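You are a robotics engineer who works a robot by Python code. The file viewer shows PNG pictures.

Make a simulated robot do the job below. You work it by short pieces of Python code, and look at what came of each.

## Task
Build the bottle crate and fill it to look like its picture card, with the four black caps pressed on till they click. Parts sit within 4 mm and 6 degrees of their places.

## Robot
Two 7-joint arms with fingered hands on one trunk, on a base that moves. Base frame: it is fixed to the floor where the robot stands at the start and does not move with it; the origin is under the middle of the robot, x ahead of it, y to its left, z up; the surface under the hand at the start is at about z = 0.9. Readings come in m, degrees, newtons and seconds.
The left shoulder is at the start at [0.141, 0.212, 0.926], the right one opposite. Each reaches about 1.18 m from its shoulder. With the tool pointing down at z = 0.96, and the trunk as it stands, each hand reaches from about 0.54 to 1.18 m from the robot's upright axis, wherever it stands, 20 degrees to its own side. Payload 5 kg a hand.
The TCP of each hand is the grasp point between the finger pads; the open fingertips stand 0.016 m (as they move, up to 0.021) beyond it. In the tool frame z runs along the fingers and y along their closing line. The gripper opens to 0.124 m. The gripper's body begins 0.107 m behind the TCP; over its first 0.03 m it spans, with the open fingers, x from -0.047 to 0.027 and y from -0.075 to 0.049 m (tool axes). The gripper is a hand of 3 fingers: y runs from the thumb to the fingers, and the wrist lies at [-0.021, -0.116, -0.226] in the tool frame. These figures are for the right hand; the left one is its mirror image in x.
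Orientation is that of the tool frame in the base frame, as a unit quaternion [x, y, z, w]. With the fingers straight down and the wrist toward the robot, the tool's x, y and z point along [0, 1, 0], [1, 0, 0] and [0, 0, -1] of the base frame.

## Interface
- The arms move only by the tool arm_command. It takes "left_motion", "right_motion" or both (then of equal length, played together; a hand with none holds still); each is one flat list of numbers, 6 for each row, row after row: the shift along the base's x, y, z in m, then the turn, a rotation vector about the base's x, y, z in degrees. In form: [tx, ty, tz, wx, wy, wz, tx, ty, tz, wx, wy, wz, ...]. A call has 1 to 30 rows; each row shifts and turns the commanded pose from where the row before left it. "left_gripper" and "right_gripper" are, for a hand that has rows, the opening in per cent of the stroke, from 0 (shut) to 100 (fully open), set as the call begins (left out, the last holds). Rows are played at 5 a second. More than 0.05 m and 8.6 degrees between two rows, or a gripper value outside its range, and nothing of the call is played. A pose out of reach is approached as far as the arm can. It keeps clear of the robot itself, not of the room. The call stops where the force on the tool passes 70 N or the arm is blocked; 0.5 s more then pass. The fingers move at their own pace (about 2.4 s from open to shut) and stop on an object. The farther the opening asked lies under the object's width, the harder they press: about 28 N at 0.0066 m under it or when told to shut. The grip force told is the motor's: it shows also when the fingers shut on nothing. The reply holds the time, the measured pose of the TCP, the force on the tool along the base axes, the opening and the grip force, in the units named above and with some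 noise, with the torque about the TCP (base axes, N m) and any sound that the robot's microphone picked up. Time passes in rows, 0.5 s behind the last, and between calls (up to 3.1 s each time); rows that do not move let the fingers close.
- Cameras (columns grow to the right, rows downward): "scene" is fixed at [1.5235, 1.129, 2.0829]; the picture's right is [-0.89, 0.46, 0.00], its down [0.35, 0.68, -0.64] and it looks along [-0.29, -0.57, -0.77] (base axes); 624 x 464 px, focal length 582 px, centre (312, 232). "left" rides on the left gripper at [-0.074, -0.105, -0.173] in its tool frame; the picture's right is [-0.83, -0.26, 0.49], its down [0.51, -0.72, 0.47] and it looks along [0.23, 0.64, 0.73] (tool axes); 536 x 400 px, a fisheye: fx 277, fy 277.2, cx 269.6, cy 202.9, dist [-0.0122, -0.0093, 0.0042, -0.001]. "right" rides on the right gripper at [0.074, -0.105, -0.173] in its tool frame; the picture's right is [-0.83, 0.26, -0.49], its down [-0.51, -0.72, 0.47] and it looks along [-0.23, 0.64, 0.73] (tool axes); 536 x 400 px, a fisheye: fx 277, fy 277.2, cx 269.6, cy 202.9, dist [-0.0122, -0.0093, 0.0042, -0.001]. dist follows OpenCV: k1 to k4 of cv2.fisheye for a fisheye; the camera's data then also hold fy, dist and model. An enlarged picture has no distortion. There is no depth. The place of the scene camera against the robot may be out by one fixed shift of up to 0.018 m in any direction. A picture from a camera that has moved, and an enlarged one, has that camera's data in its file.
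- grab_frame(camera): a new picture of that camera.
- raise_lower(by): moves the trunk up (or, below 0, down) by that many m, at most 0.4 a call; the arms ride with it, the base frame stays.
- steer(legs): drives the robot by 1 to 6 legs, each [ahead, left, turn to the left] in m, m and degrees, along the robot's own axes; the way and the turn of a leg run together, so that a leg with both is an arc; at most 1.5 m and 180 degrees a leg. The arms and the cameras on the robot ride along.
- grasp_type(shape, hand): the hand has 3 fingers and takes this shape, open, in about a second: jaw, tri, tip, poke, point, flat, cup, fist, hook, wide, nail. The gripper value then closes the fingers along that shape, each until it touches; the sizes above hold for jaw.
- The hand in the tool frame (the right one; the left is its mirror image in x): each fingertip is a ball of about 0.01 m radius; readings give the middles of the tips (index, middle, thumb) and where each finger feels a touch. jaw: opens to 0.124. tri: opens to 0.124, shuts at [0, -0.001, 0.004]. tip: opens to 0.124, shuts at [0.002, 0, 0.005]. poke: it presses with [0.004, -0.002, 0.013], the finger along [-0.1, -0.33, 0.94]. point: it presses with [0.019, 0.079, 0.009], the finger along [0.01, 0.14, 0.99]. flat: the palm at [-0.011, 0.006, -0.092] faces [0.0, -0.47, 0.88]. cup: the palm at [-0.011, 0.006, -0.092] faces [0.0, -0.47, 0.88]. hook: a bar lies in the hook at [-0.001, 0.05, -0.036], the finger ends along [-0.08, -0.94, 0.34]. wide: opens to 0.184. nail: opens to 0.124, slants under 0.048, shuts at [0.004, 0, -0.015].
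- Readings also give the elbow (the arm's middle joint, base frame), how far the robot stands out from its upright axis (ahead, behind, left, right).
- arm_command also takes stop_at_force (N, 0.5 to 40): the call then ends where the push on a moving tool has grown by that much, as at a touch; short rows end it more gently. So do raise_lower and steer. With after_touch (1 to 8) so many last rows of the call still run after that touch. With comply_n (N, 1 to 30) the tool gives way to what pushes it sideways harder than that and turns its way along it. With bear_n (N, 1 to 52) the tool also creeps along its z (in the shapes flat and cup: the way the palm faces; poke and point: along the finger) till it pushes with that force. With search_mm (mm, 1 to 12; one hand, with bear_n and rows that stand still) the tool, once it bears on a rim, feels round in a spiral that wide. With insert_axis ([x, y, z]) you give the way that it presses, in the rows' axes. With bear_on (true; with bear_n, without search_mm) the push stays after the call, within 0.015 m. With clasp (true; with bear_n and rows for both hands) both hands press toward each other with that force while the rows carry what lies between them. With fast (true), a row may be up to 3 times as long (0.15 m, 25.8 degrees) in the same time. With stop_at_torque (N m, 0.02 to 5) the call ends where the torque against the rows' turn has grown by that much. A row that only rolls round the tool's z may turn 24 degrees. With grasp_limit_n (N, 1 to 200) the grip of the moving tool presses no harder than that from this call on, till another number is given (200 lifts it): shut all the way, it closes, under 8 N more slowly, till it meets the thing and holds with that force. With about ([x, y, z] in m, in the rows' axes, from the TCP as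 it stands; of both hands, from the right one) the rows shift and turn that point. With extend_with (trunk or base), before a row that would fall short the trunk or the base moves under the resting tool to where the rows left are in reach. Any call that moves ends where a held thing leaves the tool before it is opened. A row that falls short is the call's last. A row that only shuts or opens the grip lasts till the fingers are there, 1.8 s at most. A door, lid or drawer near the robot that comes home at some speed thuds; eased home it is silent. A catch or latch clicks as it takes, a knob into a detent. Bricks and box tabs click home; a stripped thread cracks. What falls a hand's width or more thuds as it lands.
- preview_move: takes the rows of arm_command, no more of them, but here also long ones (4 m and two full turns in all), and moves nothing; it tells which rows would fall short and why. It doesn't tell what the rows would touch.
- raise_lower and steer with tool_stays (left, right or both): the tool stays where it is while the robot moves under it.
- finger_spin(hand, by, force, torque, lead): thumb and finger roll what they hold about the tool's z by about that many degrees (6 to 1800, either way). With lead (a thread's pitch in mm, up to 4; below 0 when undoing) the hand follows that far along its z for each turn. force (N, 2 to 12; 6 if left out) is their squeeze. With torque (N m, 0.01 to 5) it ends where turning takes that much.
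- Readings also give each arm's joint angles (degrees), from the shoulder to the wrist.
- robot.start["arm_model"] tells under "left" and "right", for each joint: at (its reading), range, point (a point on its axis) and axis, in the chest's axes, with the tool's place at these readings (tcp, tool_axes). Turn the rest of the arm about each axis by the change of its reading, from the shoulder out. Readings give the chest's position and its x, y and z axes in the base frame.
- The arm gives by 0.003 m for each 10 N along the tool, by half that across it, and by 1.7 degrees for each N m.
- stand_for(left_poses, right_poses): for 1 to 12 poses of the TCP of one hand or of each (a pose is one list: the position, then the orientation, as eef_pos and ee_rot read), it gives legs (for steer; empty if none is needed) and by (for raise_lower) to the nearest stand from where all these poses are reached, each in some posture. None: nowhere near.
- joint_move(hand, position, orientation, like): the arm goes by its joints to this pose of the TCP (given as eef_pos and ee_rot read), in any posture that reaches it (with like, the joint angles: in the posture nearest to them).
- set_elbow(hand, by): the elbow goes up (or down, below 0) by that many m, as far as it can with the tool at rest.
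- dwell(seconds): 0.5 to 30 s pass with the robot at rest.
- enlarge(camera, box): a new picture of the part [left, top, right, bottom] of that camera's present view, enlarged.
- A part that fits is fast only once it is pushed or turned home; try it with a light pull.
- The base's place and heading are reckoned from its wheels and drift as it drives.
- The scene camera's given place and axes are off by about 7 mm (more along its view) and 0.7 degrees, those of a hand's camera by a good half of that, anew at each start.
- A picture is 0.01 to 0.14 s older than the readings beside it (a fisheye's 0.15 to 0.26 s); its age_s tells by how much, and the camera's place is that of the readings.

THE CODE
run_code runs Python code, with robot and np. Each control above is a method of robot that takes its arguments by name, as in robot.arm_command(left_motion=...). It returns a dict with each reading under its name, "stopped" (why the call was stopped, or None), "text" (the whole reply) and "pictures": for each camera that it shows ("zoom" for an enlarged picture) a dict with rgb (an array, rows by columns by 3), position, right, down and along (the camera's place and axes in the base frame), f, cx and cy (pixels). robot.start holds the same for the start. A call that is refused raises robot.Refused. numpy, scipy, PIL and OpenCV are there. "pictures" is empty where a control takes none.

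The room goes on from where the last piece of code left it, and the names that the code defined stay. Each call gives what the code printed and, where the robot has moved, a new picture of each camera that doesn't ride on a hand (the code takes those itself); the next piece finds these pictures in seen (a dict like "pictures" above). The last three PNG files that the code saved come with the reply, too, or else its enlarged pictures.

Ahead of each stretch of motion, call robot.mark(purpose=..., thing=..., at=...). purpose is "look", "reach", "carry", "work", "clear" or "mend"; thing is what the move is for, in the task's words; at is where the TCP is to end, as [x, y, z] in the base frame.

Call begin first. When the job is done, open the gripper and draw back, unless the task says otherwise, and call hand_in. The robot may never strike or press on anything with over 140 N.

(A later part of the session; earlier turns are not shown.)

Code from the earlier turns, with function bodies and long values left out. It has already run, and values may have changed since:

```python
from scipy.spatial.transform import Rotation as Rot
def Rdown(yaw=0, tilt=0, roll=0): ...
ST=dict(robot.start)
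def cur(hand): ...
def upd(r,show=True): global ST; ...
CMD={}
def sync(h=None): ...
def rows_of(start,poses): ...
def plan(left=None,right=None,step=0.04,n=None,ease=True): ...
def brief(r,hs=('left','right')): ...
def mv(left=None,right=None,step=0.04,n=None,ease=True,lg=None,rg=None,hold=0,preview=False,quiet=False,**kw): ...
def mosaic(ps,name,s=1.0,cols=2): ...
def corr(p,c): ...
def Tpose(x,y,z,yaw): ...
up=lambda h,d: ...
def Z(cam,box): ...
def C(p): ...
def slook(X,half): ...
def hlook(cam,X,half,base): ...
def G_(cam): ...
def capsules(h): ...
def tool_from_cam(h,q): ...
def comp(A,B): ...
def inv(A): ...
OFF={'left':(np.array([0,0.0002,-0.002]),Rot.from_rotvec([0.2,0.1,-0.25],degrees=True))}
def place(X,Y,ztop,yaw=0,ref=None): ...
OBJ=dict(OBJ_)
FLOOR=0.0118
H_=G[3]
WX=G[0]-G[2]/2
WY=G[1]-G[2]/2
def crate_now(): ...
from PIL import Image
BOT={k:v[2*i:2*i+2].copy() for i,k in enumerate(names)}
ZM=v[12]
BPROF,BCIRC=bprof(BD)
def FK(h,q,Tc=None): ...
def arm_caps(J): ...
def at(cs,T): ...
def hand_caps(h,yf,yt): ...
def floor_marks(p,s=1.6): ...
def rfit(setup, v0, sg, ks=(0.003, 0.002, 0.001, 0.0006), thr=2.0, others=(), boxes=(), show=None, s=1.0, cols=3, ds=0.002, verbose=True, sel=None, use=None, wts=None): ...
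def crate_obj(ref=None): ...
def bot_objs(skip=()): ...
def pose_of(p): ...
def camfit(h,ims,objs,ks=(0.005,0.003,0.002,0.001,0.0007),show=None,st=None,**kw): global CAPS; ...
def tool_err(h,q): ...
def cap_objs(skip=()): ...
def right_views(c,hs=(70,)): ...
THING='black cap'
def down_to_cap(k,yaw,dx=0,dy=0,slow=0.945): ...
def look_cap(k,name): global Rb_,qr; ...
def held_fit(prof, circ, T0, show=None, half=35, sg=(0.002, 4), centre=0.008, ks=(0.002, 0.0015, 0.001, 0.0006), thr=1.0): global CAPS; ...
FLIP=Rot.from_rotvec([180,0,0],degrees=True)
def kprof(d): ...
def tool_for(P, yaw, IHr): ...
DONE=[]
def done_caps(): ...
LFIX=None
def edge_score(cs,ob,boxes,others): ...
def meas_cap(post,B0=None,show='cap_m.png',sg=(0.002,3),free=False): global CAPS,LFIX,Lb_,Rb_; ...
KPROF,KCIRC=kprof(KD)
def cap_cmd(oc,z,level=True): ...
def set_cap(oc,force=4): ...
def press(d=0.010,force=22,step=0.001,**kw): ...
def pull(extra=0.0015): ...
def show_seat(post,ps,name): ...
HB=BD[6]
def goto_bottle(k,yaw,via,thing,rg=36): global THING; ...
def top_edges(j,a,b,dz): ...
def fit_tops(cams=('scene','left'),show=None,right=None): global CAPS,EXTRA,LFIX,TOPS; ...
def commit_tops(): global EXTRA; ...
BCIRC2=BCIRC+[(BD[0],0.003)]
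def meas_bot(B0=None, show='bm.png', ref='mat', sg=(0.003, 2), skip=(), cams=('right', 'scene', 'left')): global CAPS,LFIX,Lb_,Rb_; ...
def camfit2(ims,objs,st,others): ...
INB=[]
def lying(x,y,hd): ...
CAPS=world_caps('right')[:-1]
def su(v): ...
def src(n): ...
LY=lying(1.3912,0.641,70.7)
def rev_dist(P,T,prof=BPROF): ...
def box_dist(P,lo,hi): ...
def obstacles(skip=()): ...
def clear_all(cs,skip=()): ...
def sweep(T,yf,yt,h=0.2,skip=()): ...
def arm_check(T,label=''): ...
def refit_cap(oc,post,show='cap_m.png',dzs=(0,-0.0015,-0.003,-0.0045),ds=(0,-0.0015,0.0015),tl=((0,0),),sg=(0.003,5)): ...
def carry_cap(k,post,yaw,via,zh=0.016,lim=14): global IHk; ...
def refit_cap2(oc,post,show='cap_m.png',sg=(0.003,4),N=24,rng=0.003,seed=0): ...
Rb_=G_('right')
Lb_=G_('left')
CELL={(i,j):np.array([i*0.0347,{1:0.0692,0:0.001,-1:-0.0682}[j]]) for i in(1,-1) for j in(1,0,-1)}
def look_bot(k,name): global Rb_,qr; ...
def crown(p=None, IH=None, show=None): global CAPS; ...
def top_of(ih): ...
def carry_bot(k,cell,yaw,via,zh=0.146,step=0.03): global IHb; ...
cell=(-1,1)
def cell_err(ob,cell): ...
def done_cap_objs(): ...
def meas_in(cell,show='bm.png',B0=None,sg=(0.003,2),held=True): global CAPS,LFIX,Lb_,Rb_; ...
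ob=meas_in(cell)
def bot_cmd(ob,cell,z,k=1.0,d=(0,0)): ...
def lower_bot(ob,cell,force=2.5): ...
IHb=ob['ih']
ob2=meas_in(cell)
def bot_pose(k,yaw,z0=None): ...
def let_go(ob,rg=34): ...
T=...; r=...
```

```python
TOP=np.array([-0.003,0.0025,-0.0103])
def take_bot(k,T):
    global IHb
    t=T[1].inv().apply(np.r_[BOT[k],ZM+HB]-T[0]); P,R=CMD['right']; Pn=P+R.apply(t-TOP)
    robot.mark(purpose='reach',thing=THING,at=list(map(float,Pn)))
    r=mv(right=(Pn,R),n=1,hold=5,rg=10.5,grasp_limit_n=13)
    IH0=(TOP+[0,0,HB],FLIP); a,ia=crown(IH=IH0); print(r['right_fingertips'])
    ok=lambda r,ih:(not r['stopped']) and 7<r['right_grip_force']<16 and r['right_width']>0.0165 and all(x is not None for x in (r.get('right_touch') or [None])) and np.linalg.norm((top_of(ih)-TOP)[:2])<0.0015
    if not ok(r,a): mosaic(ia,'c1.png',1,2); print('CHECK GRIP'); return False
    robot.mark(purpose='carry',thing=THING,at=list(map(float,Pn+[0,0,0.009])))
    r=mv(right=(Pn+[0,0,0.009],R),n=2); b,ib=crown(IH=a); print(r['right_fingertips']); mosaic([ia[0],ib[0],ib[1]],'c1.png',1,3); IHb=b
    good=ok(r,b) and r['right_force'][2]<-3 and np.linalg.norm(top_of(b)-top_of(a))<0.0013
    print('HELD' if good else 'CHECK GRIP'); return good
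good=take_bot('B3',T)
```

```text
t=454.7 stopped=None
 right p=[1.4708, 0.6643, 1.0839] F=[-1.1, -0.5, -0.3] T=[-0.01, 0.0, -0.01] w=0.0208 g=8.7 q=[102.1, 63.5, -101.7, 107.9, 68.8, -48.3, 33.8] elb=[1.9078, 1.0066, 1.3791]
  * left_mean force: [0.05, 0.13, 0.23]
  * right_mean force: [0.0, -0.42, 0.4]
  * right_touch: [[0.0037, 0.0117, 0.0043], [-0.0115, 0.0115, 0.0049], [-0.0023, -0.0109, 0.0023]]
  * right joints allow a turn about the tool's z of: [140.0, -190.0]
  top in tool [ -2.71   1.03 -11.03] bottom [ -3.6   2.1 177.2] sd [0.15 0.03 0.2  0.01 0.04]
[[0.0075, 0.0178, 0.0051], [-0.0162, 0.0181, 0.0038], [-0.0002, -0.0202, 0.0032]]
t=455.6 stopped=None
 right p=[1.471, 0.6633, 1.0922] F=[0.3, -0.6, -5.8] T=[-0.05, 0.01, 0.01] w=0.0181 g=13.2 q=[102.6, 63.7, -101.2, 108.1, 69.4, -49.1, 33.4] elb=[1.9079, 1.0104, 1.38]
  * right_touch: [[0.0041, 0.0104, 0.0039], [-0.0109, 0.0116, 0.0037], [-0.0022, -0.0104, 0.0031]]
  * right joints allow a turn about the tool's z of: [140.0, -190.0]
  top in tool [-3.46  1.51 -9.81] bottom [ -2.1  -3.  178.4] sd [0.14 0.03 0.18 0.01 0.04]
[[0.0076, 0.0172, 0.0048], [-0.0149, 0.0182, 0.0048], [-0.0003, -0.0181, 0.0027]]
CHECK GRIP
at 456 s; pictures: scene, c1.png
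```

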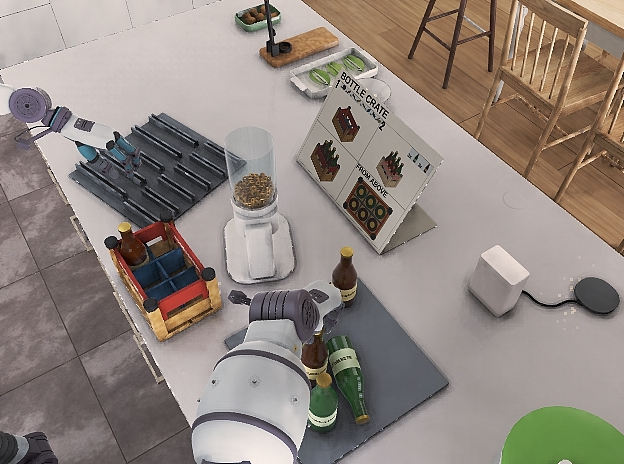

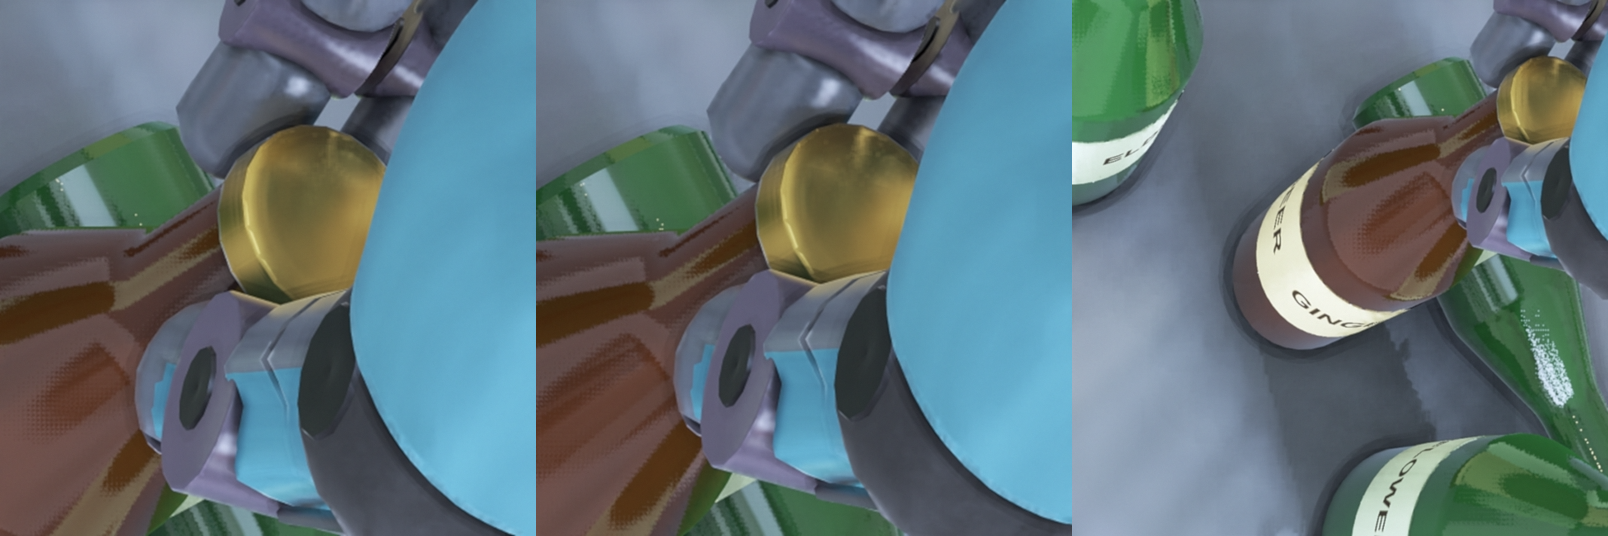

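```python
def steady(sec=1.0):
    global IHb
    r=upd(robot.dwell(seconds=sec),False); brief(r,('right',)); b,ib=crown(IH=IHb); d=np.linalg.norm(top_of(b)-top_of(IHb)); IHb=b
    good=d<0.0007 and r['right_width']>0.0168 and r['right_grip_force']>7 and top_of(b)[0]>-0.0045; print('drift',round(d*1e3,2),'STEADY' if good else 'NOT STEADY'); return good
def path_clear(w,step=0.03):
    PS,n=plan(None,w,step); worst=(9,); wh=(9,)
    for P_,R_ in PS['right'][2:]:
        B=comp((P_+OFF['right'][0],R_),IHb); cs=[(B[0]+[0,0,0.029],B[0]+[0,0,0.09],0.0295)]+[(B[0]+[0.025*np.cos(a),0.025*np.sin(a),0.004],B[0]+[0.025*np.cos(a),0.025*np.sin(a),0.05],0.005) for a in np.arange(0,6.28,0.5)]
        d=clear_all(cs,('LY',))[0]; worst=min(worst,(float(d[0])/1e3,d[1],P_.round(3).tolist()))
        d=clear_all(at(hand_caps('right',0.018,-0.019),(P_,R_)))[0]; wh=min(wh,(float(d[0])/1e3,d[1]))
    print('rows',n,'bottle',worst,'hand',wh); return min(worst[0],wh[0])
if steady():
    cell=(-1,0)
    w=carry_bot('B3',cell,200,lambda P0,Pt:[(P0+[0.002,0,0.05],0),(P0+[0.015,0,0.115],0),(np.array([1.54,0.655,1.245]),0.2),(np.array([1.615,0.58,1.255]),0.5),(np.array([1.665,0.42,1.25]),0.8),(Pt+[-0.001,0.03,0.012],1)])
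    if path_clear(w)>0.012:
        r=mv(right=w,step=0.03)
        if not r['stopped']: ob=meas_in(cell)
```

```text
t=456.6 stopped=None
 right p=[1.4704, 0.6645, 1.0937] F=[0.4, 0.4, -5.4] T=[-0.02, 0.0, 0.01] w=0.0183 g=13.2 q=[102.6, 63.7, -101.2, 108.1, 69.5, -49.2, 33.4] elb=[1.9095, 1.005, 1.3784]
  * left_mean force: [0.03, -0.13, -0.02]
  * right_mean force: [-0.19, -0.12, -4.96]
  * right_touch: [[0.0032, 0.0108, 0.0045], [-0.0123, 0.0119, 0.0042], [-0.0022, -0.0108, 0.0027]]
  top in tool [ -3.64   1.37 -10.1 ] bottom [ -2.6  -5.3 178. ] sd [0.14 0.03 0.18 0.01 0.04]
drift 0.37 STEADY
rows 21 bottle (0.0251, 'in0', [1.674, 0.286, 1.227]) hand (0.09490000000000001, 'G3')
t=461.2 stopped=None
 right p=[1.6747, 0.2864, 1.224] F=[-0.5, 0.2, -4.2] T=[0.05, -0.04, 0.0] w=0.0183 g=12.8 q=[115.5, 27.9, -94.6, 129.2, 66.0, -79.1, 86.5] elb=[1.7314, 0.7839, 1.4927]
  * right_touch: [[0.0029, 0.0092, 0.0005], [-0.0127, 0.0134, 0.0028], [-0.0036, -0.0117, -0.0005]]
  * right joints allow a turn about the tool's z of: [140.0, -240.0]
  left cam [-0.3 -0.   0.7] [-0.13  0.04  0.07]
  right tool [1.6757 0.2864 1.2245] - reading [ 1.  -0.   0.5] [ 0.28 -0.3  -0.52] - cmd [ 1.4  0.1 -2. ] [ 0.16 -0.07 -0.73]
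  fit [(0, 0, 78, 0.27), (1, 0, 175, 0.2), (2, 0, 141, 0.29), (3, 0, 99, 0.24)]
  lean [-2.46  1.25] in tool [ -0.7  -4.4 179.8] top [-7.6  1.5 -8.2]
  in crate: bottom - cell [-3.31 -0.54] z 142.2 top - cell [ 4.68 -4.79]
at 461 s; pictures: scene
```

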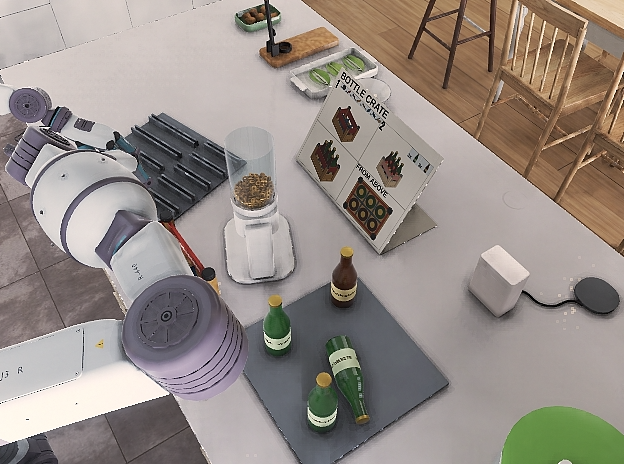

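View /workdir/runs/start0/bm.png

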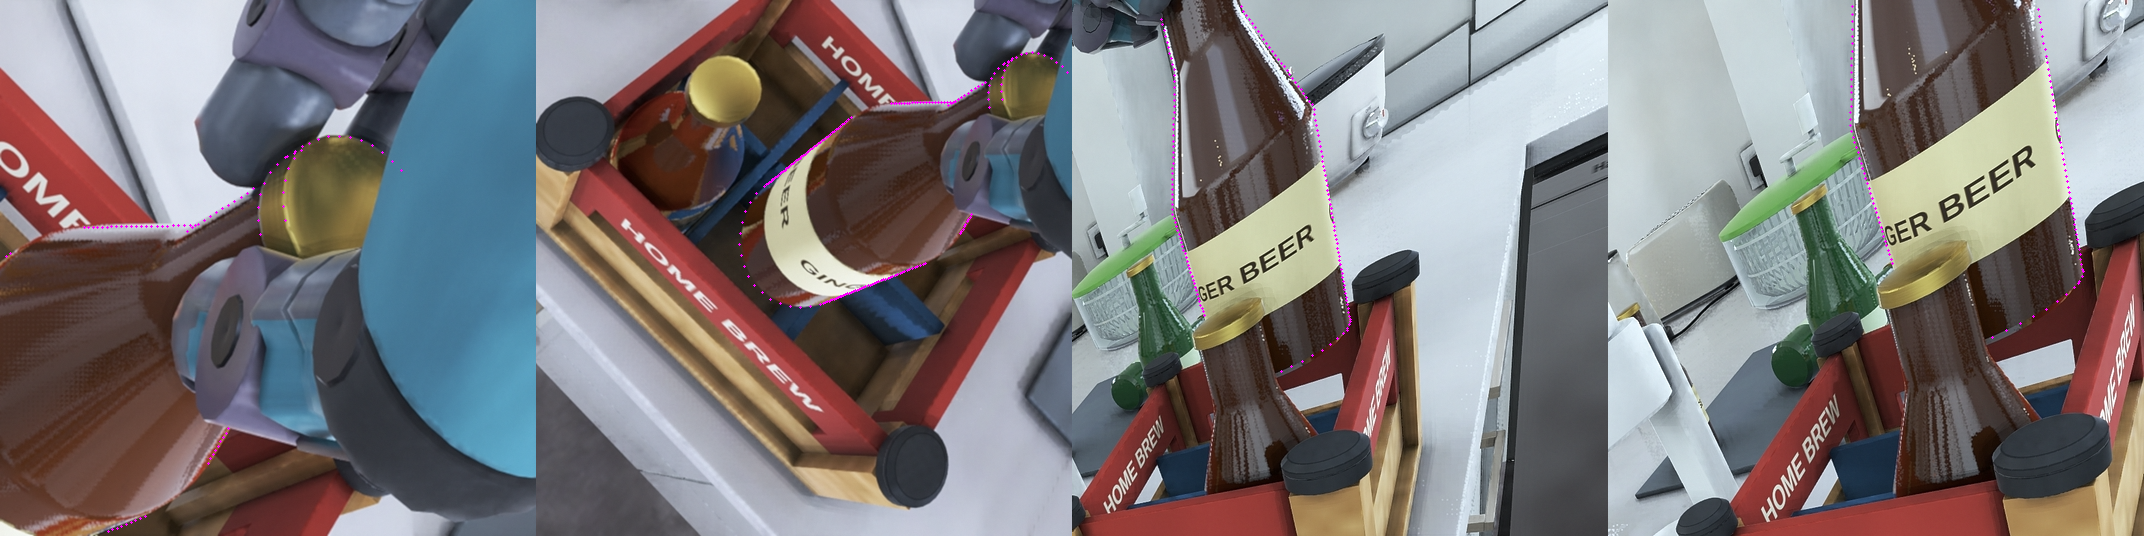

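```python
def lower_fast(ob,cell,k=0.8):
    ob['cmd']=CMD['right']; z0=ob['B'][0][2]-OBJ['crate1'][2]; din=-CELL[cell]*[0.03,0.012]
    ps=[bot_cmd(ob,cell,z,k,d=din) for z in(min(z0-0.005,0.137),0.120)]+[bot_cmd(ob,cell,z,k) for z in(0.100,0.083,0.064,0.042,0.024,0.015)]
    robot.mark(purpose='carry',thing=THING,at=list(map(float,bot_cmd(ob,cell,0.010,k)[0])))
    r=upd(robot.arm_command(right_motion=rows_of(CMD['right'],ps)),False); brief(r,('right',))
    if r['stopped']: sync('right'); return r
    CMD['right']=ps[-1]
    if r['right_force'][2]<-2.5:
        r=upd(robot.arm_command(right_motion=[0,0,-0.003,0,0,0]*4,stop_at_force=2.5),False); brief(r,('right',))
        CMD['right']=(np.r_[ps[-1][0][:2],cur('right')[0][2]],ps[-1][1]) if r['stopped'] else (ps[-1][0]-[0,0,0.012],ps[-1][1])
    print('bottom in crate (mm)',round((CMD['right'][0][2]-ps[-1][0][2]+0.015)*1e3,1),r['right_fingertips']); return r
IHb=ob['ih']; r=lower_fast(ob,cell)
ob2=meas_in(cell,B0=(place(*CELL[cell],0.010)[0],Rot.identity()),held=False)
```

```text
t=463.2 stopped=None
 right p=[1.6762, 0.2827, 1.0972] F=[0.3, -0.1, -4.8] T=[-0.03, 0.05, 0.03] w=0.0182 g=13.1 q=[106.5, 25.0, -104.3, 130.3, 48.7, -78.2, 93.4] elb=[1.7086, 0.7616, 1.4223]
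  * right_touch: [[0.0031, 0.0098, 0.001], [-0.0133, 0.0129, 0.0027], [-0.0028, -0.0116, 0.0003]]
  * right joints allow a turn about the tool's z of: [80.0, -250.0]
t=464.4 stopped=stopped in row 4 (right hand): the force on the tool changed by as much as was asked; the commanded pose now lies on the row's line, as far along as the tool got
 right p=[1.6754, 0.2825, 1.0936] F=[-0.3, 0.3, -5.1] T=[-0.03, -0.01, -0.01] w=0.0172 g=13.1 q=[106.0, 25.1, -104.5, 130.3, 48.1, -78.3, 93.4] elb=[1.7064, 0.7626, 1.4142]
  * right_touch: [[0.0027, 0.0094, 0.0024], [-0.0132, 0.0126, 0.0034], [-0.0026, -0.0112, -0.0002]]
  * right joints allow a turn about the tool's z of: [80.0, -250.0]
  * stopped in row 4 (right hand): the force on the tool changed by as much as was asked; the commanded pose now lies on the row's line, as far along as the tool got
bottom in crate (mm) 9.3 [[0.0083, 0.0144, 0.0044], [-0.0152, 0.0197, 0.0054], [0.0001, -0.018, 0.0033]]
  left cam [ 0.5  0.1 -0.2] [ 0.05 -0.05 -0.02]
  right tool [1.679  0.2826 1.0917] - reading [ 3.6  0.1 -1.9] [ 0.08  0.02 -0.52] - cmd [ 1.8  0.1 -1.9] [ 0.03 -0.38 -0.73]
  fit [(0, 0, 86, 0.07), (1, 0, 112, 0.13), (2, 0, 57, 0.21), (3, 0, 57, 0.2)]
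  lean [-0.38 -0.4 ] in tool [ -3.5  -3.4 180.2] top [-7.6  2.  -7.9]
  in crate: bottom - cell [ 0.38 -1.94] z 9.1 top - cell [ 1.65 -0.65]
at 464 s; pictures: scene
```

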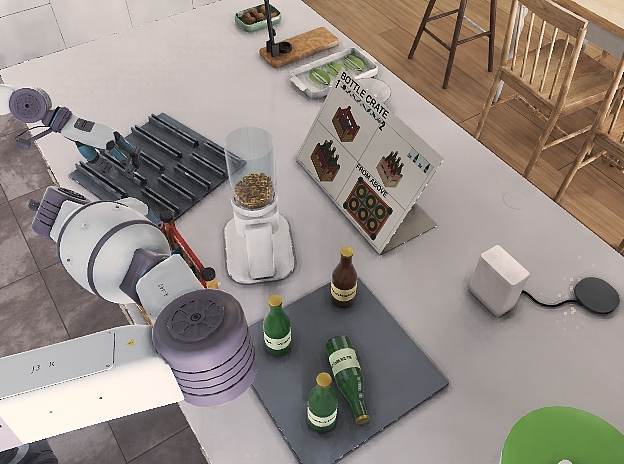

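View /workdir/runs/start0/bm.png

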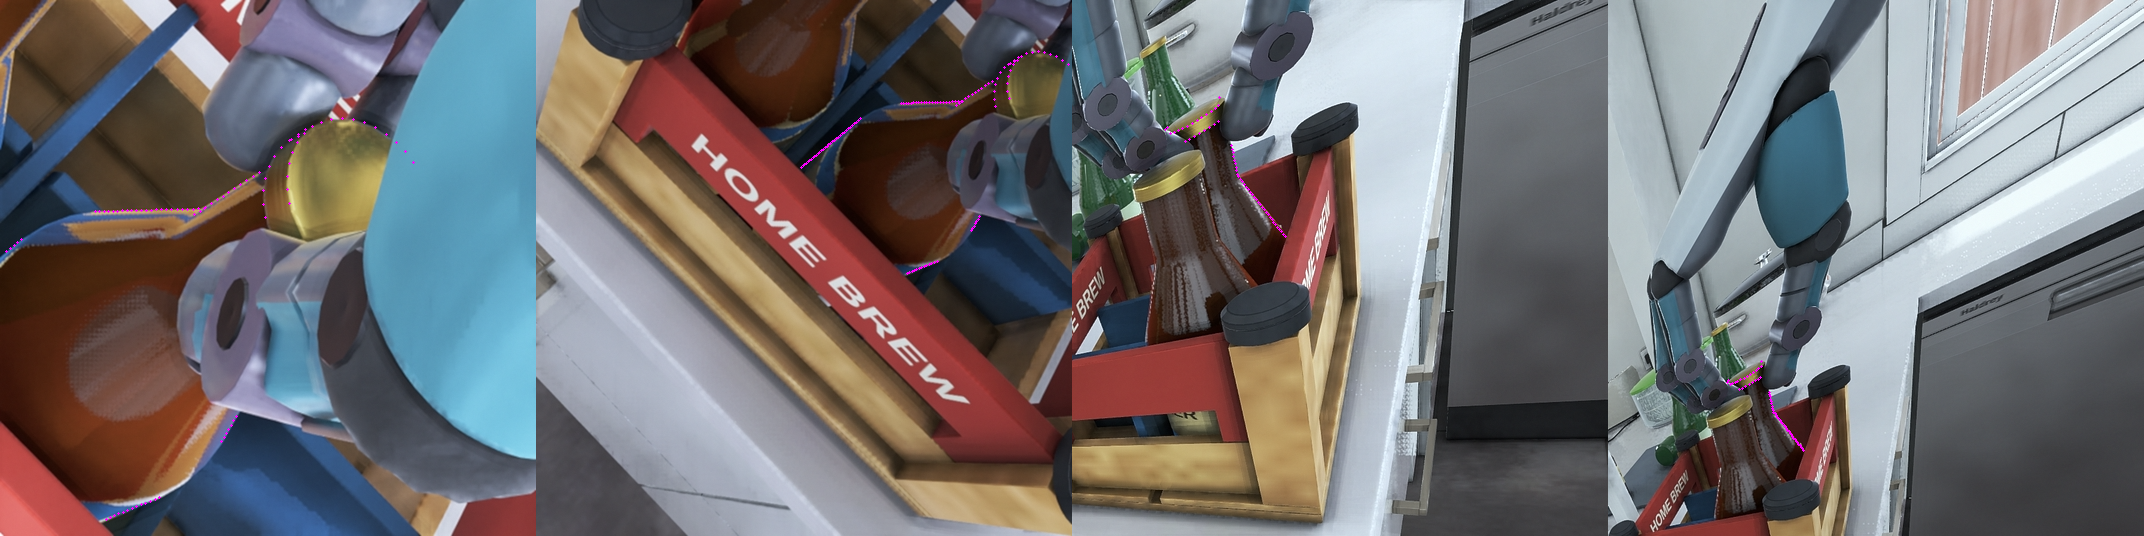

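```python
def let_go(ob,rg=34,dz=-0.0015):
    INB.append(((ob['B'][0],Rot.identity()),BPROF))
    P0,R0_=CMD['right']; robot.mark(purpose='clear',thing=THING,at=list(map(float,P0+[0,0,0.04])))
    return mv(right=(P0+[0,0,dz],R0_),n=1,hold=2,rg=rg)
def bot_pose(k,yaw,z0=None):
    R=Rdown(yaw); return np.r_[BOT[k],(ZM if z0 is None else z0)+HB-0.009]+R.apply([0.0018,-0.002,0]),R
TOP=np.array([-0.0013,0.002,-0.0088])
r=let_go(ob2)
if r['right_width']>0.03:
    r=goto_bottle('B1',200,lambda P0,Pt:[(P0+[0,0,0.04],0),(np.array([1.655,0.33,1.155]),0.3),(np.array([1.54,0.49,1.165]),0.7),(np.array([1.34,0.54,1.16]),1)],'brown bottle',rg=34)
    T=look_bot('B1','b.png')
```

```text
t=465.4 stopped=None
 right p=[1.6774, 0.2832, 1.0911] F=[-0.5, -0.2, 1.5] T=[0.01, 0.01, 0.0] w=0.027 g=0.2 q=[105.9, 25.0, -104.5, 130.2, 47.9, -78.3, 93.5] elb=[1.7066, 0.7648, 1.4133]
  * left_mean force: [-0.22, -0.15, -0.01]
  * right_mean force: [0.89, -0.03, 0.65]
  * right joints allow a turn about the tool's z of: [80.0, -250.0]
at 466 s; pictures: scene
```

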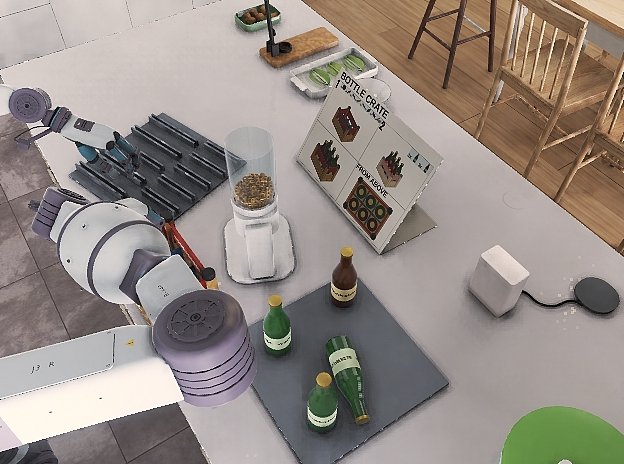

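```python
r=goto_bottle('B1',200,lambda P0,Pt:[(P0+[0,0,0.04],0),(np.array([1.655,0.33,1.155]),0.3),(np.array([1.54,0.49,1.165]),0.7),(np.array([1.34,0.54,1.16]),1)],'brown bottle',rg=34)
T=look_bot('B1','b.png')
```

```text
t=470.2 stopped=None
 right p=[1.3053, 0.5427, 1.0857] F=[-0.7, -0.2, -0.4] T=[0.0, -0.01, -0.01] w=0.0421 g=0.1 q=[103.0, 38.5, -103.5, 80.5, 76.5, -46.1, 30.6] elb=[1.7559, 0.8623, 1.385]
  * right joints allow a turn about the tool's z of: [150.0, -90.0]
  right tool [1.3072 0.5433 1.0832] - reading [ 1.9  0.6 -2.5] [ 0.01 -0.28  0.07] - cmd [ 1.6  1.  -2.1] [ 0.17 -0.25 -0.14]
  top in tool [ -2.    1.5 -11.1] tips [[0.0079, 0.0312, 0.0044], [-0.0165, 0.0306, 0.0047], [-0.0003, -0.0318, 0.0027]] [[0.0027, 0.0094, 0.0024], [-0.0132, 0.0126, 0.0034], [-0.0026, -0.0112, -0.0002]]
at 470 s; pictures: scene, b.png
```

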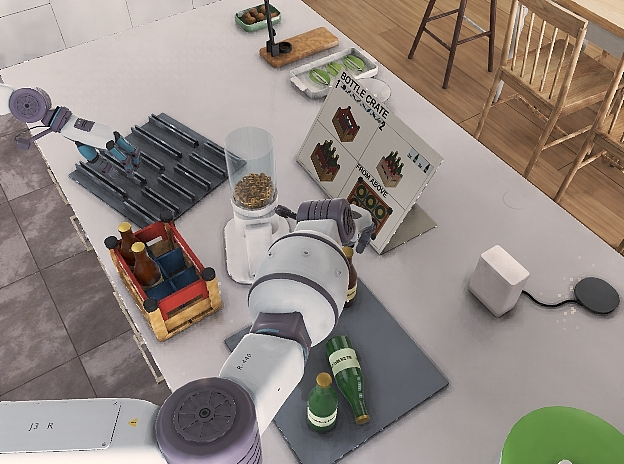

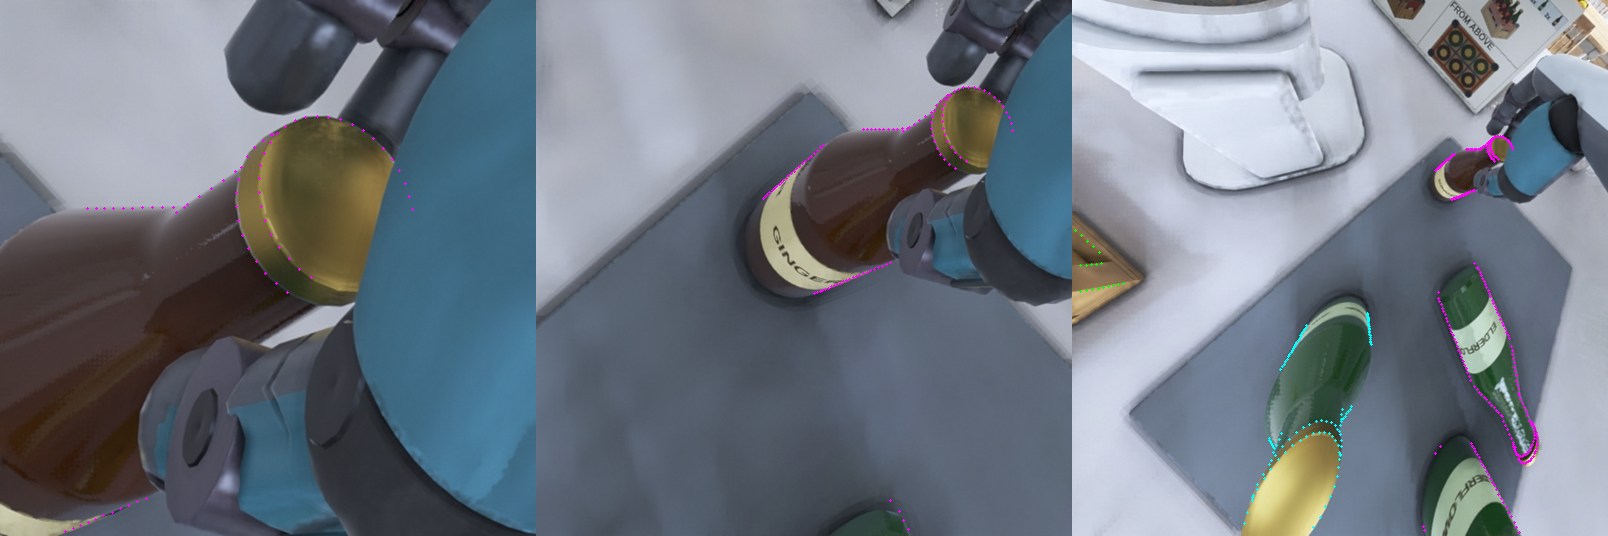

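```python
def take_bot(k,T,rg=11.8,lim=12):
    global IHb
    t=T[1].inv().apply(np.r_[BOT[k],ZM+HB]-T[0]); a0,_=crown(IH=(t+[0,0,HB],FLIP)); t=(t+top_of(a0))/2
    P,R=CMD['right']; Pn=P+R.apply(t-TOP)
    robot.mark(purpose='reach',thing=THING,at=list(map(float,Pn)))
    r=mv(right=(Pn,R),n=1,hold=6,rg=rg,grasp_limit_n=lim)
    IH0=(TOP+[0,0,HB],FLIP); a,ia=crown(IH=IH0); print(r['right_fingertips'])
    ok=lambda r,ih:(not r['stopped']) and 7<r['right_grip_force']<16 and r['right_width']>0.0165 and all(x is not None for x in (r.get('right_touch') or [None])) and -0.0035<top_of(ih)[0]<0.0005
    IHb=a
    if not ok(r,a): mosaic(ia,'c1.png',1,2); print('CHECK GRIP'); return False
    robot.mark(purpose='carry',thing=THING,at=list(map(float,Pn+[0,0,0.009])))
    r=mv(right=(Pn+[0,0,0.009],R),n=2,hold=2); b,ib=crown(IH=a); print(r['right_fingertips']); mosaic([ia[0],ib[0],ib[1]],'c1.png',1,3); IHb=b
    good=ok(r,b) and r['right_force'][2]<-3 and np.linalg.norm((top_of(b)-top_of(a))[:2])<0.001
    print('HELD' if good else 'CHECK GRIP'); return good
good=take_bot('B1',T)
```

```text
top in tool [ -1.73   1.18 -11.61] bottom [ -2.1   2.6 176.6] sd [0.12 0.02 0.17 0.01 0.04]
t=471.8 stopped=None
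 right p=[1.3046, 0.543, 1.088] F=[0.0, 0.6, 0.5] T=[-0.04, 0.02, -0.03] w=0.0185 g=12.1 q=[103.1, 38.6, -103.4, 80.5, 76.5, -46.2, 30.6] elb=[1.758, 0.8645, 1.3916]
  * left_mean force: [-0.09, 0.1, 0.23]
  * right_mean force: [0.1, -0.16, -0.08]
  * right_touch: [[0.005, 0.0122, 0.0041], [-0.011, 0.0106, 0.0023], [-0.0003, -0.0127, -0.0012]]
  * right joints allow a turn about the tool's z of: [150.0, -90.0]
  top in tool [-0.9   1.93 -7.58] bottom [ -1.2   1.8 180.6] sd [0.15 0.03 0.2  0.01 0.04]
[[0.0095, 0.0184, 0.0053], [-0.0165, 0.0163, 0.0043], [0.0003, -0.0199, 0.0031]]
t=473.1 stopped=None
 right p=[1.3053, 0.5427, 1.096] F=[-1.1, -0.6, -4.8] T=[-0.03, 0.01, 0.01] w=0.0153 g=6.7 q=[103.5, 38.7, -103.0, 80.7, 76.9, -46.9, 30.2] elb=[1.7583, 0.8631, 1.3938]
  * left_mean force: [-0.26, 0.15, -0.17]
  * right_mean force: [0.12, -0.31, -4.65]
  * right_touch: [[0.001, 0.007, -0.0009], [-0.0144, 0.0129, 0.0036], [-0.0025, -0.011, 0.0003]]
  * right joints allow a turn about the tool's z of: [150.0, -90.0]
  top in tool [-5.79  2.81 -2.44] bottom [ -6.3   5.9 185.8] sd [0.26 0.08 0.35 0.03 0.07]
[[0.0087, 0.0107, 0.0031], [-0.0163, 0.0188, 0.0058], [0.0019, -0.0166, 0.0031]]
CHECK GRIP
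at 473 s; pictures: scene, c1.png
```

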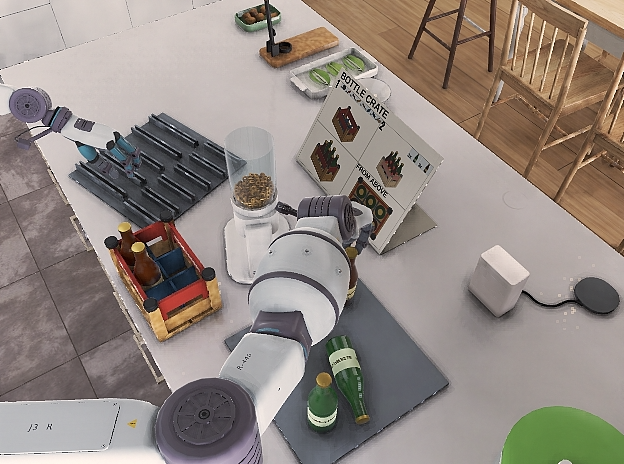

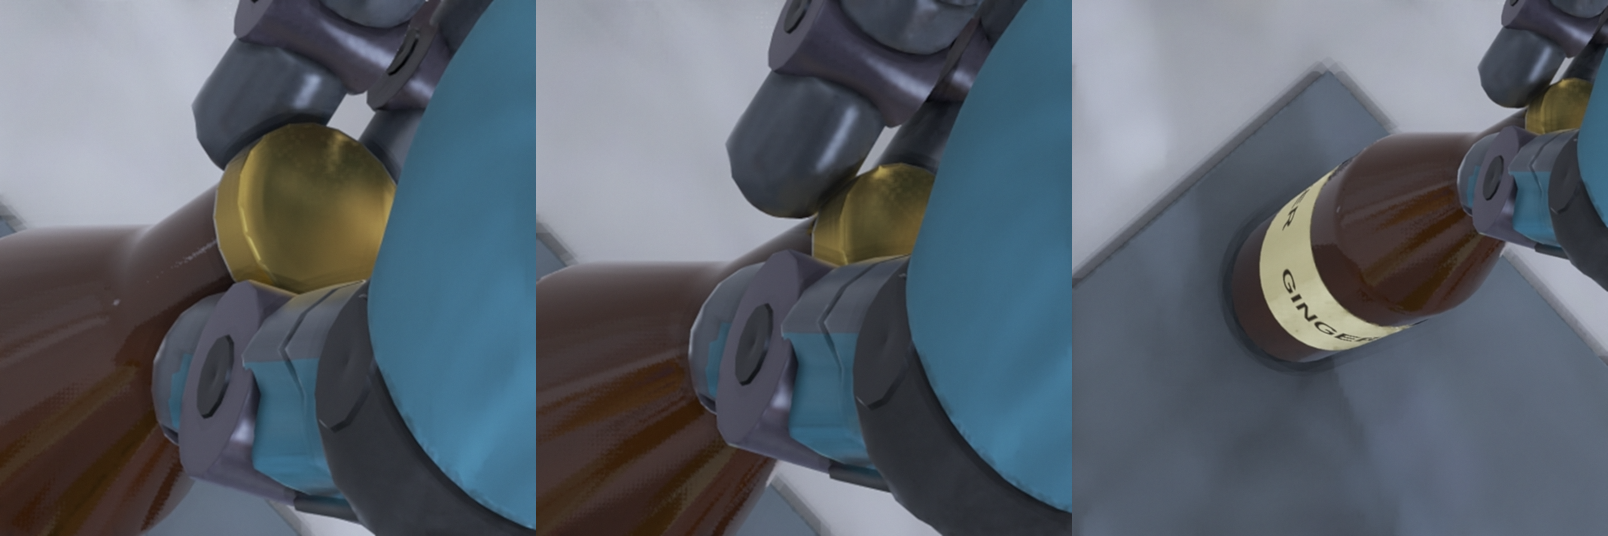

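```python
P,R=CMD['right']; robot.mark(purpose='mend',thing='brown bottle',at=list(map(float,P-[0,0,0.009])))
r=upd(robot.arm_command(right_motion=[0,0,-0.005,0,0,0,0,0,-0.004,0,0,0]),False); brief(r,('right',)); CMD['right']=(P-[0,0,0.009],R); print(r['right_fingertips'])
if r['right_force'][2]<-2.5:
    r=mv(right=up('right',[0,0,-0.002]),n=1)
Rb_=G_('right'); c=np.r_[BOT['B1'],ZM+HB-0.02]; ia=hlook('right',c,50,Rb_); ib=hlook('right',c-[0,0,0.1],90,Rb_)
mosaic([ia,ib,slook(np.r_[BOT['B1'],0.97],45)],'c1.png',1,3)
```

```text
t=474.0 stopped=None
 right p=[1.3062, 0.5423, 1.0876] F=[-0.4, -0.2, -1.2] T=[0.01, 0.03, -0.02] w=0.016 g=4.4 q=[102.9, 38.7, -103.0, 80.6, 76.4, -46.5, 30.5] elb=[1.7577, 0.8648, 1.3896]
  * right_touch: [-, [-0.0139, 0.0106, 0.0036], [-0.0029, -0.0144, 0.0005]]
  * right joints allow a turn about the tool's z of: [150.0, -90.0]
[[0.0083, 0.0147, 0.0046], [-0.0163, 0.0189, 0.0055], [0.0003, -0.0206, 0.0046]]
at 474 s; pictures: scene, c1.png
```

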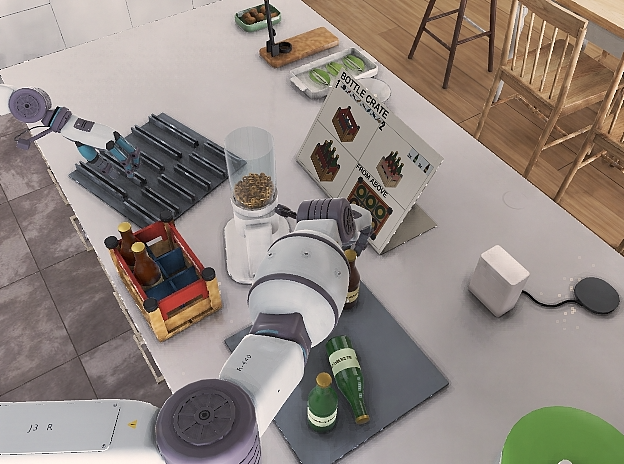

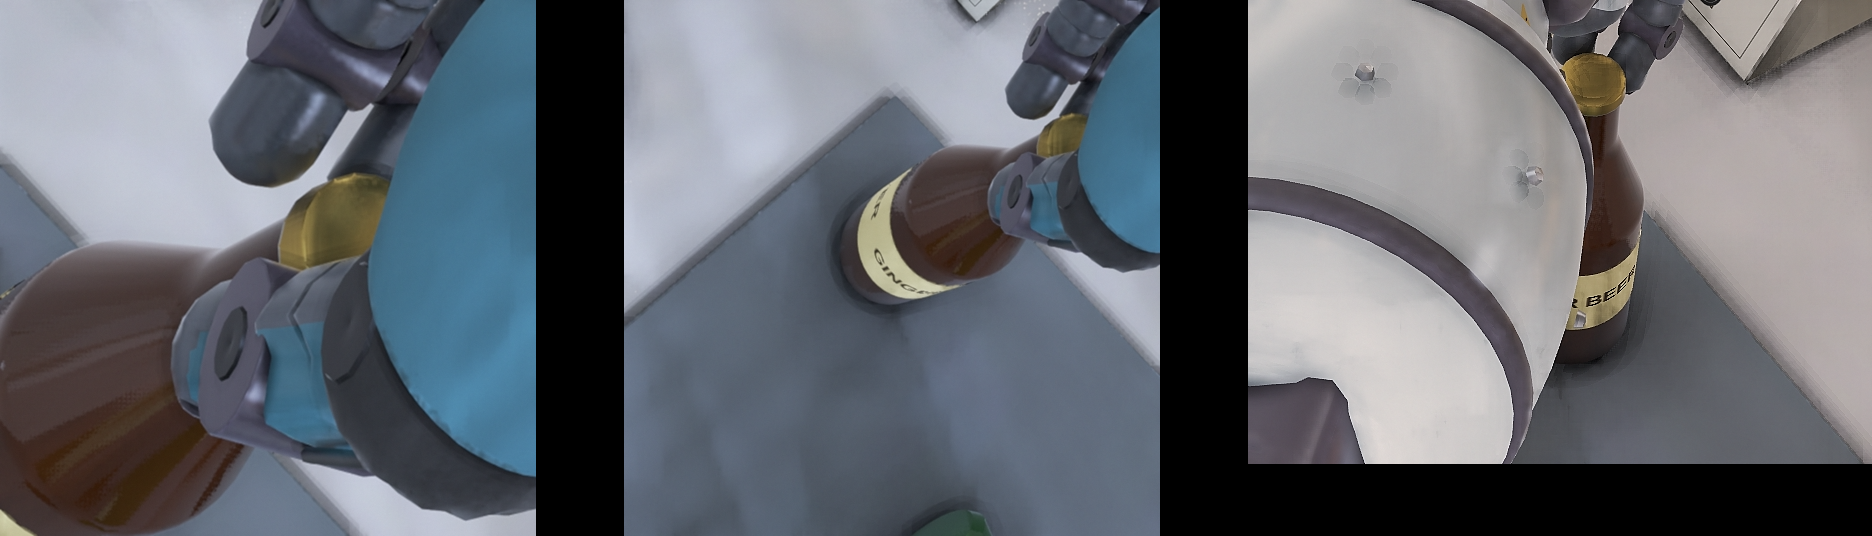

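```python
robot.mark(purpose='mend',thing='brown bottle',at=list(map(float,CMD['right'][0])))
r=mv(right=up('right',[0,0,-0.001]),n=1,hold=4,rg=34)
def refind(k,show='b.png'):
    global CAPS,Rb_
    Rb_=G_('right'); c=np.r_[BOT[k],ZM+HB-0.02]
    ims=[hlook('right',c,50,Rb_),hlook('right',c-[0,0,0.1],90,Rb_),Z('right',[20,100,270,380])]
    q=camfit('right',ims,bot_objs((k,))+[crate_obj()]+([(LY,BPROF,BCIRC)] if LY is not None else []))
    cs=[{**p,**q} for p in ims[:2]]+[C(slook(np.r_[BOT[k],0.99],45))]; J,_=FK('right',ST['right_joint angles']); CAPS=capsules('right')[:-3]+arm_caps(J)[:3]; best=None
    for d in((0,0),(-0.003,0.008),(0,0.005),(0,0.010)):
        v=np.array(d)+rfit(lambda v:(cs,[((np.r_[BOT[k]+d+v,ZM],Rot.identity()),BPROF,BCIRC2)]),np.zeros(2),[0.005]*2,ks=(0.006,0.003,0.0015,0.0008),verbose=False)
        s_=edge_score(cs,((np.r_[BOT[k]+v,ZM],Rot.identity()),BPROF,BCIRC2),[],[])
        if best is None or s_>best[0]: best=(s_,v)
    BOT[k]=BOT[k]+best[1]; print('  moved',(best[1]*1e3).round(1),round(best[0]))
refind('B1'); T=look_bot('B1','b.png')
```

```text
t=477.1 stopped=None
 right p=[1.3063, 0.5431, 1.0851] F=[0.4, -0.5, -0.2] T=[-0.02, 0.0, -0.01] w=0.0419 g=0.1 q=[102.6, 38.7, -102.8, 80.5, 76.2, -46.5, 30.4] elb=[1.7562, 0.8647, 1.3871]
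  * left_mean force: [-0.03, 0.35, -0.29]
  * right_mean force: [0.04, -0.12, -0.17]
  * right joints allow a turn about the tool's z of: [150.0, -90.0]
Traceback (most recent call last):
  File "code267", line 14, in <module>
    refind('B1'); T=look_bot('B1','b.png')
    ~~~~~~^^^^^^
  File "code267", line 11, in refind
    s_=edge_score(cs,((np.r_[BOT[k]+v,ZM],Rot.identity()),BPROF,BCIRC2),[],[])
  File "code200", line 5, in edge_score
    t,R=ob[0]; cnt=[8,0,3,3]; Pl,Tl,V=rev_pts(ob[1],ob[2],R.inv().apply(p['position']-t),cnt); P=t+R.apply(Pl); vis=V&~rev_hidden(p['position'],P,[(ob[0],ob[1])]+list(others),0)&cap_vis(p['position'],P,CAPS)
                                      ~~~~~~~^^^^^^^^^^^^^^^^^^^^^^^^^^^^^^^^^^^^^^^^^^^^^^^^
  File "code171", line 4, in rev_pts
    if cnt[i]==0: continue
       ~~~^^^
IndexError: list index out of range
at 477 s; pictures: scene, 1447_zoom.png, 1448_zoom.png, 1449_zoom.png
```

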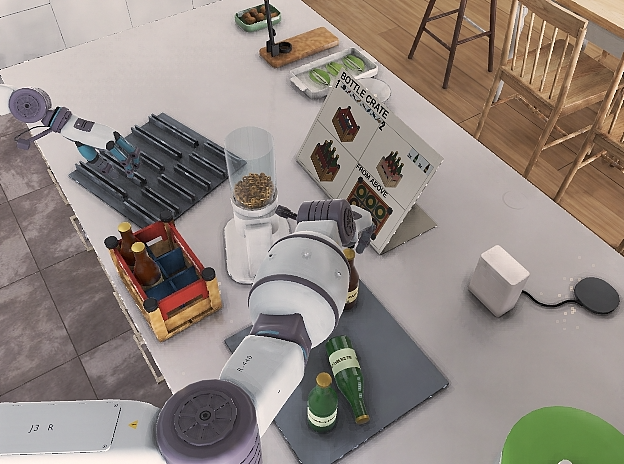

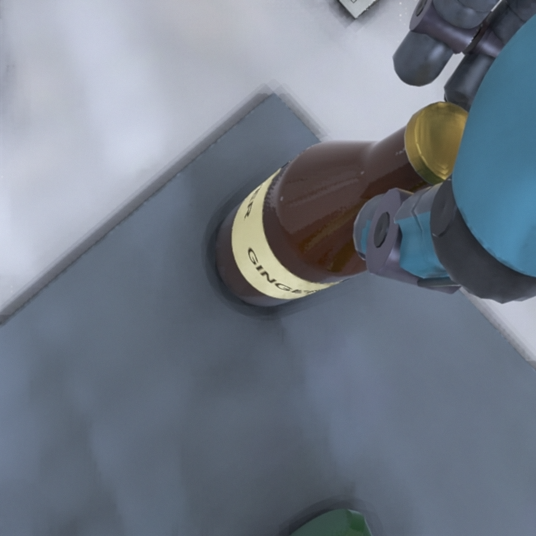

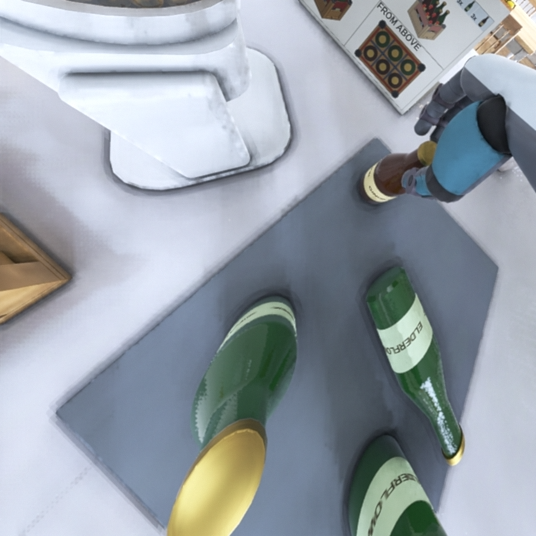

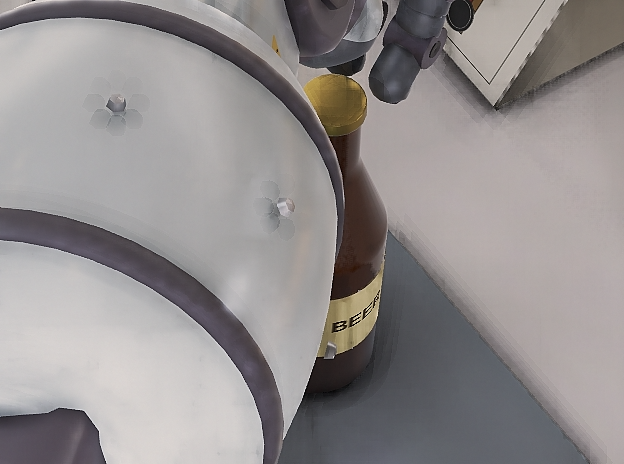

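```python
def refind(k,d=(0,0),show='b.png'):
    global CAPS,Rb_
    Rb_=G_('right'); c=np.r_[BOT[k],ZM+HB-0.02]
    ims=[hlook('right',c,50,Rb_),hlook('right',c-[0,0,0.1],90,Rb_),Z('right',[20,100,270,380])]
    q=camfit('right',ims,bot_objs((k,))+[crate_obj()]+([(LY,BPROF,BCIRC)] if LY is not None else []))
    cs=[{**p,**q} for p in ims[:2]]; CAPS=capsules('right')[:-3]
    v=np.array(d)+rfit(lambda v:(cs,[((np.r_[BOT[k]+d+v,ZM],Rot.identity()),BPROF,BCIRC2)]),np.zeros(2),[0.005]*2,ks=(0.006,0.003,0.0015,0.0008))
    BOT[k]=BOT[k]+v; print('  moved',(v*1e3).round(1))
refind('B1',(0,0.005)); T=look_bot('B1','b.png')
p=ob2['cs'][2]; Image.fromarray(p['rgb'][0:260,0:330]).resize((990,780),Image.LANCZOS).save('th.png')
```

```text
fit [(0, 0, 83, 0.15), (1, 0, 168, 0.29)]
  moved [2.2 5.8]
  right tool [1.3074 0.5445 1.0838] - reading [ 1.1  1.4 -1.3] [-0.1   0.04  0.26] - cmd [ 1.4  1.4 -3. ] [0.06 0.07 0.05]
  top in tool [ -5.7  -1.9 -10.4] tips [[0.0084, 0.0302, 0.005], [-0.0149, 0.0307, 0.0052], [0.0002, -0.0337, 0.0043]] [None, [-0.0139, 0.0106, 0.0036], [-0.0029, -0.0144, 0.0005]]
at 477 s; pictures: b.png, th.png
```

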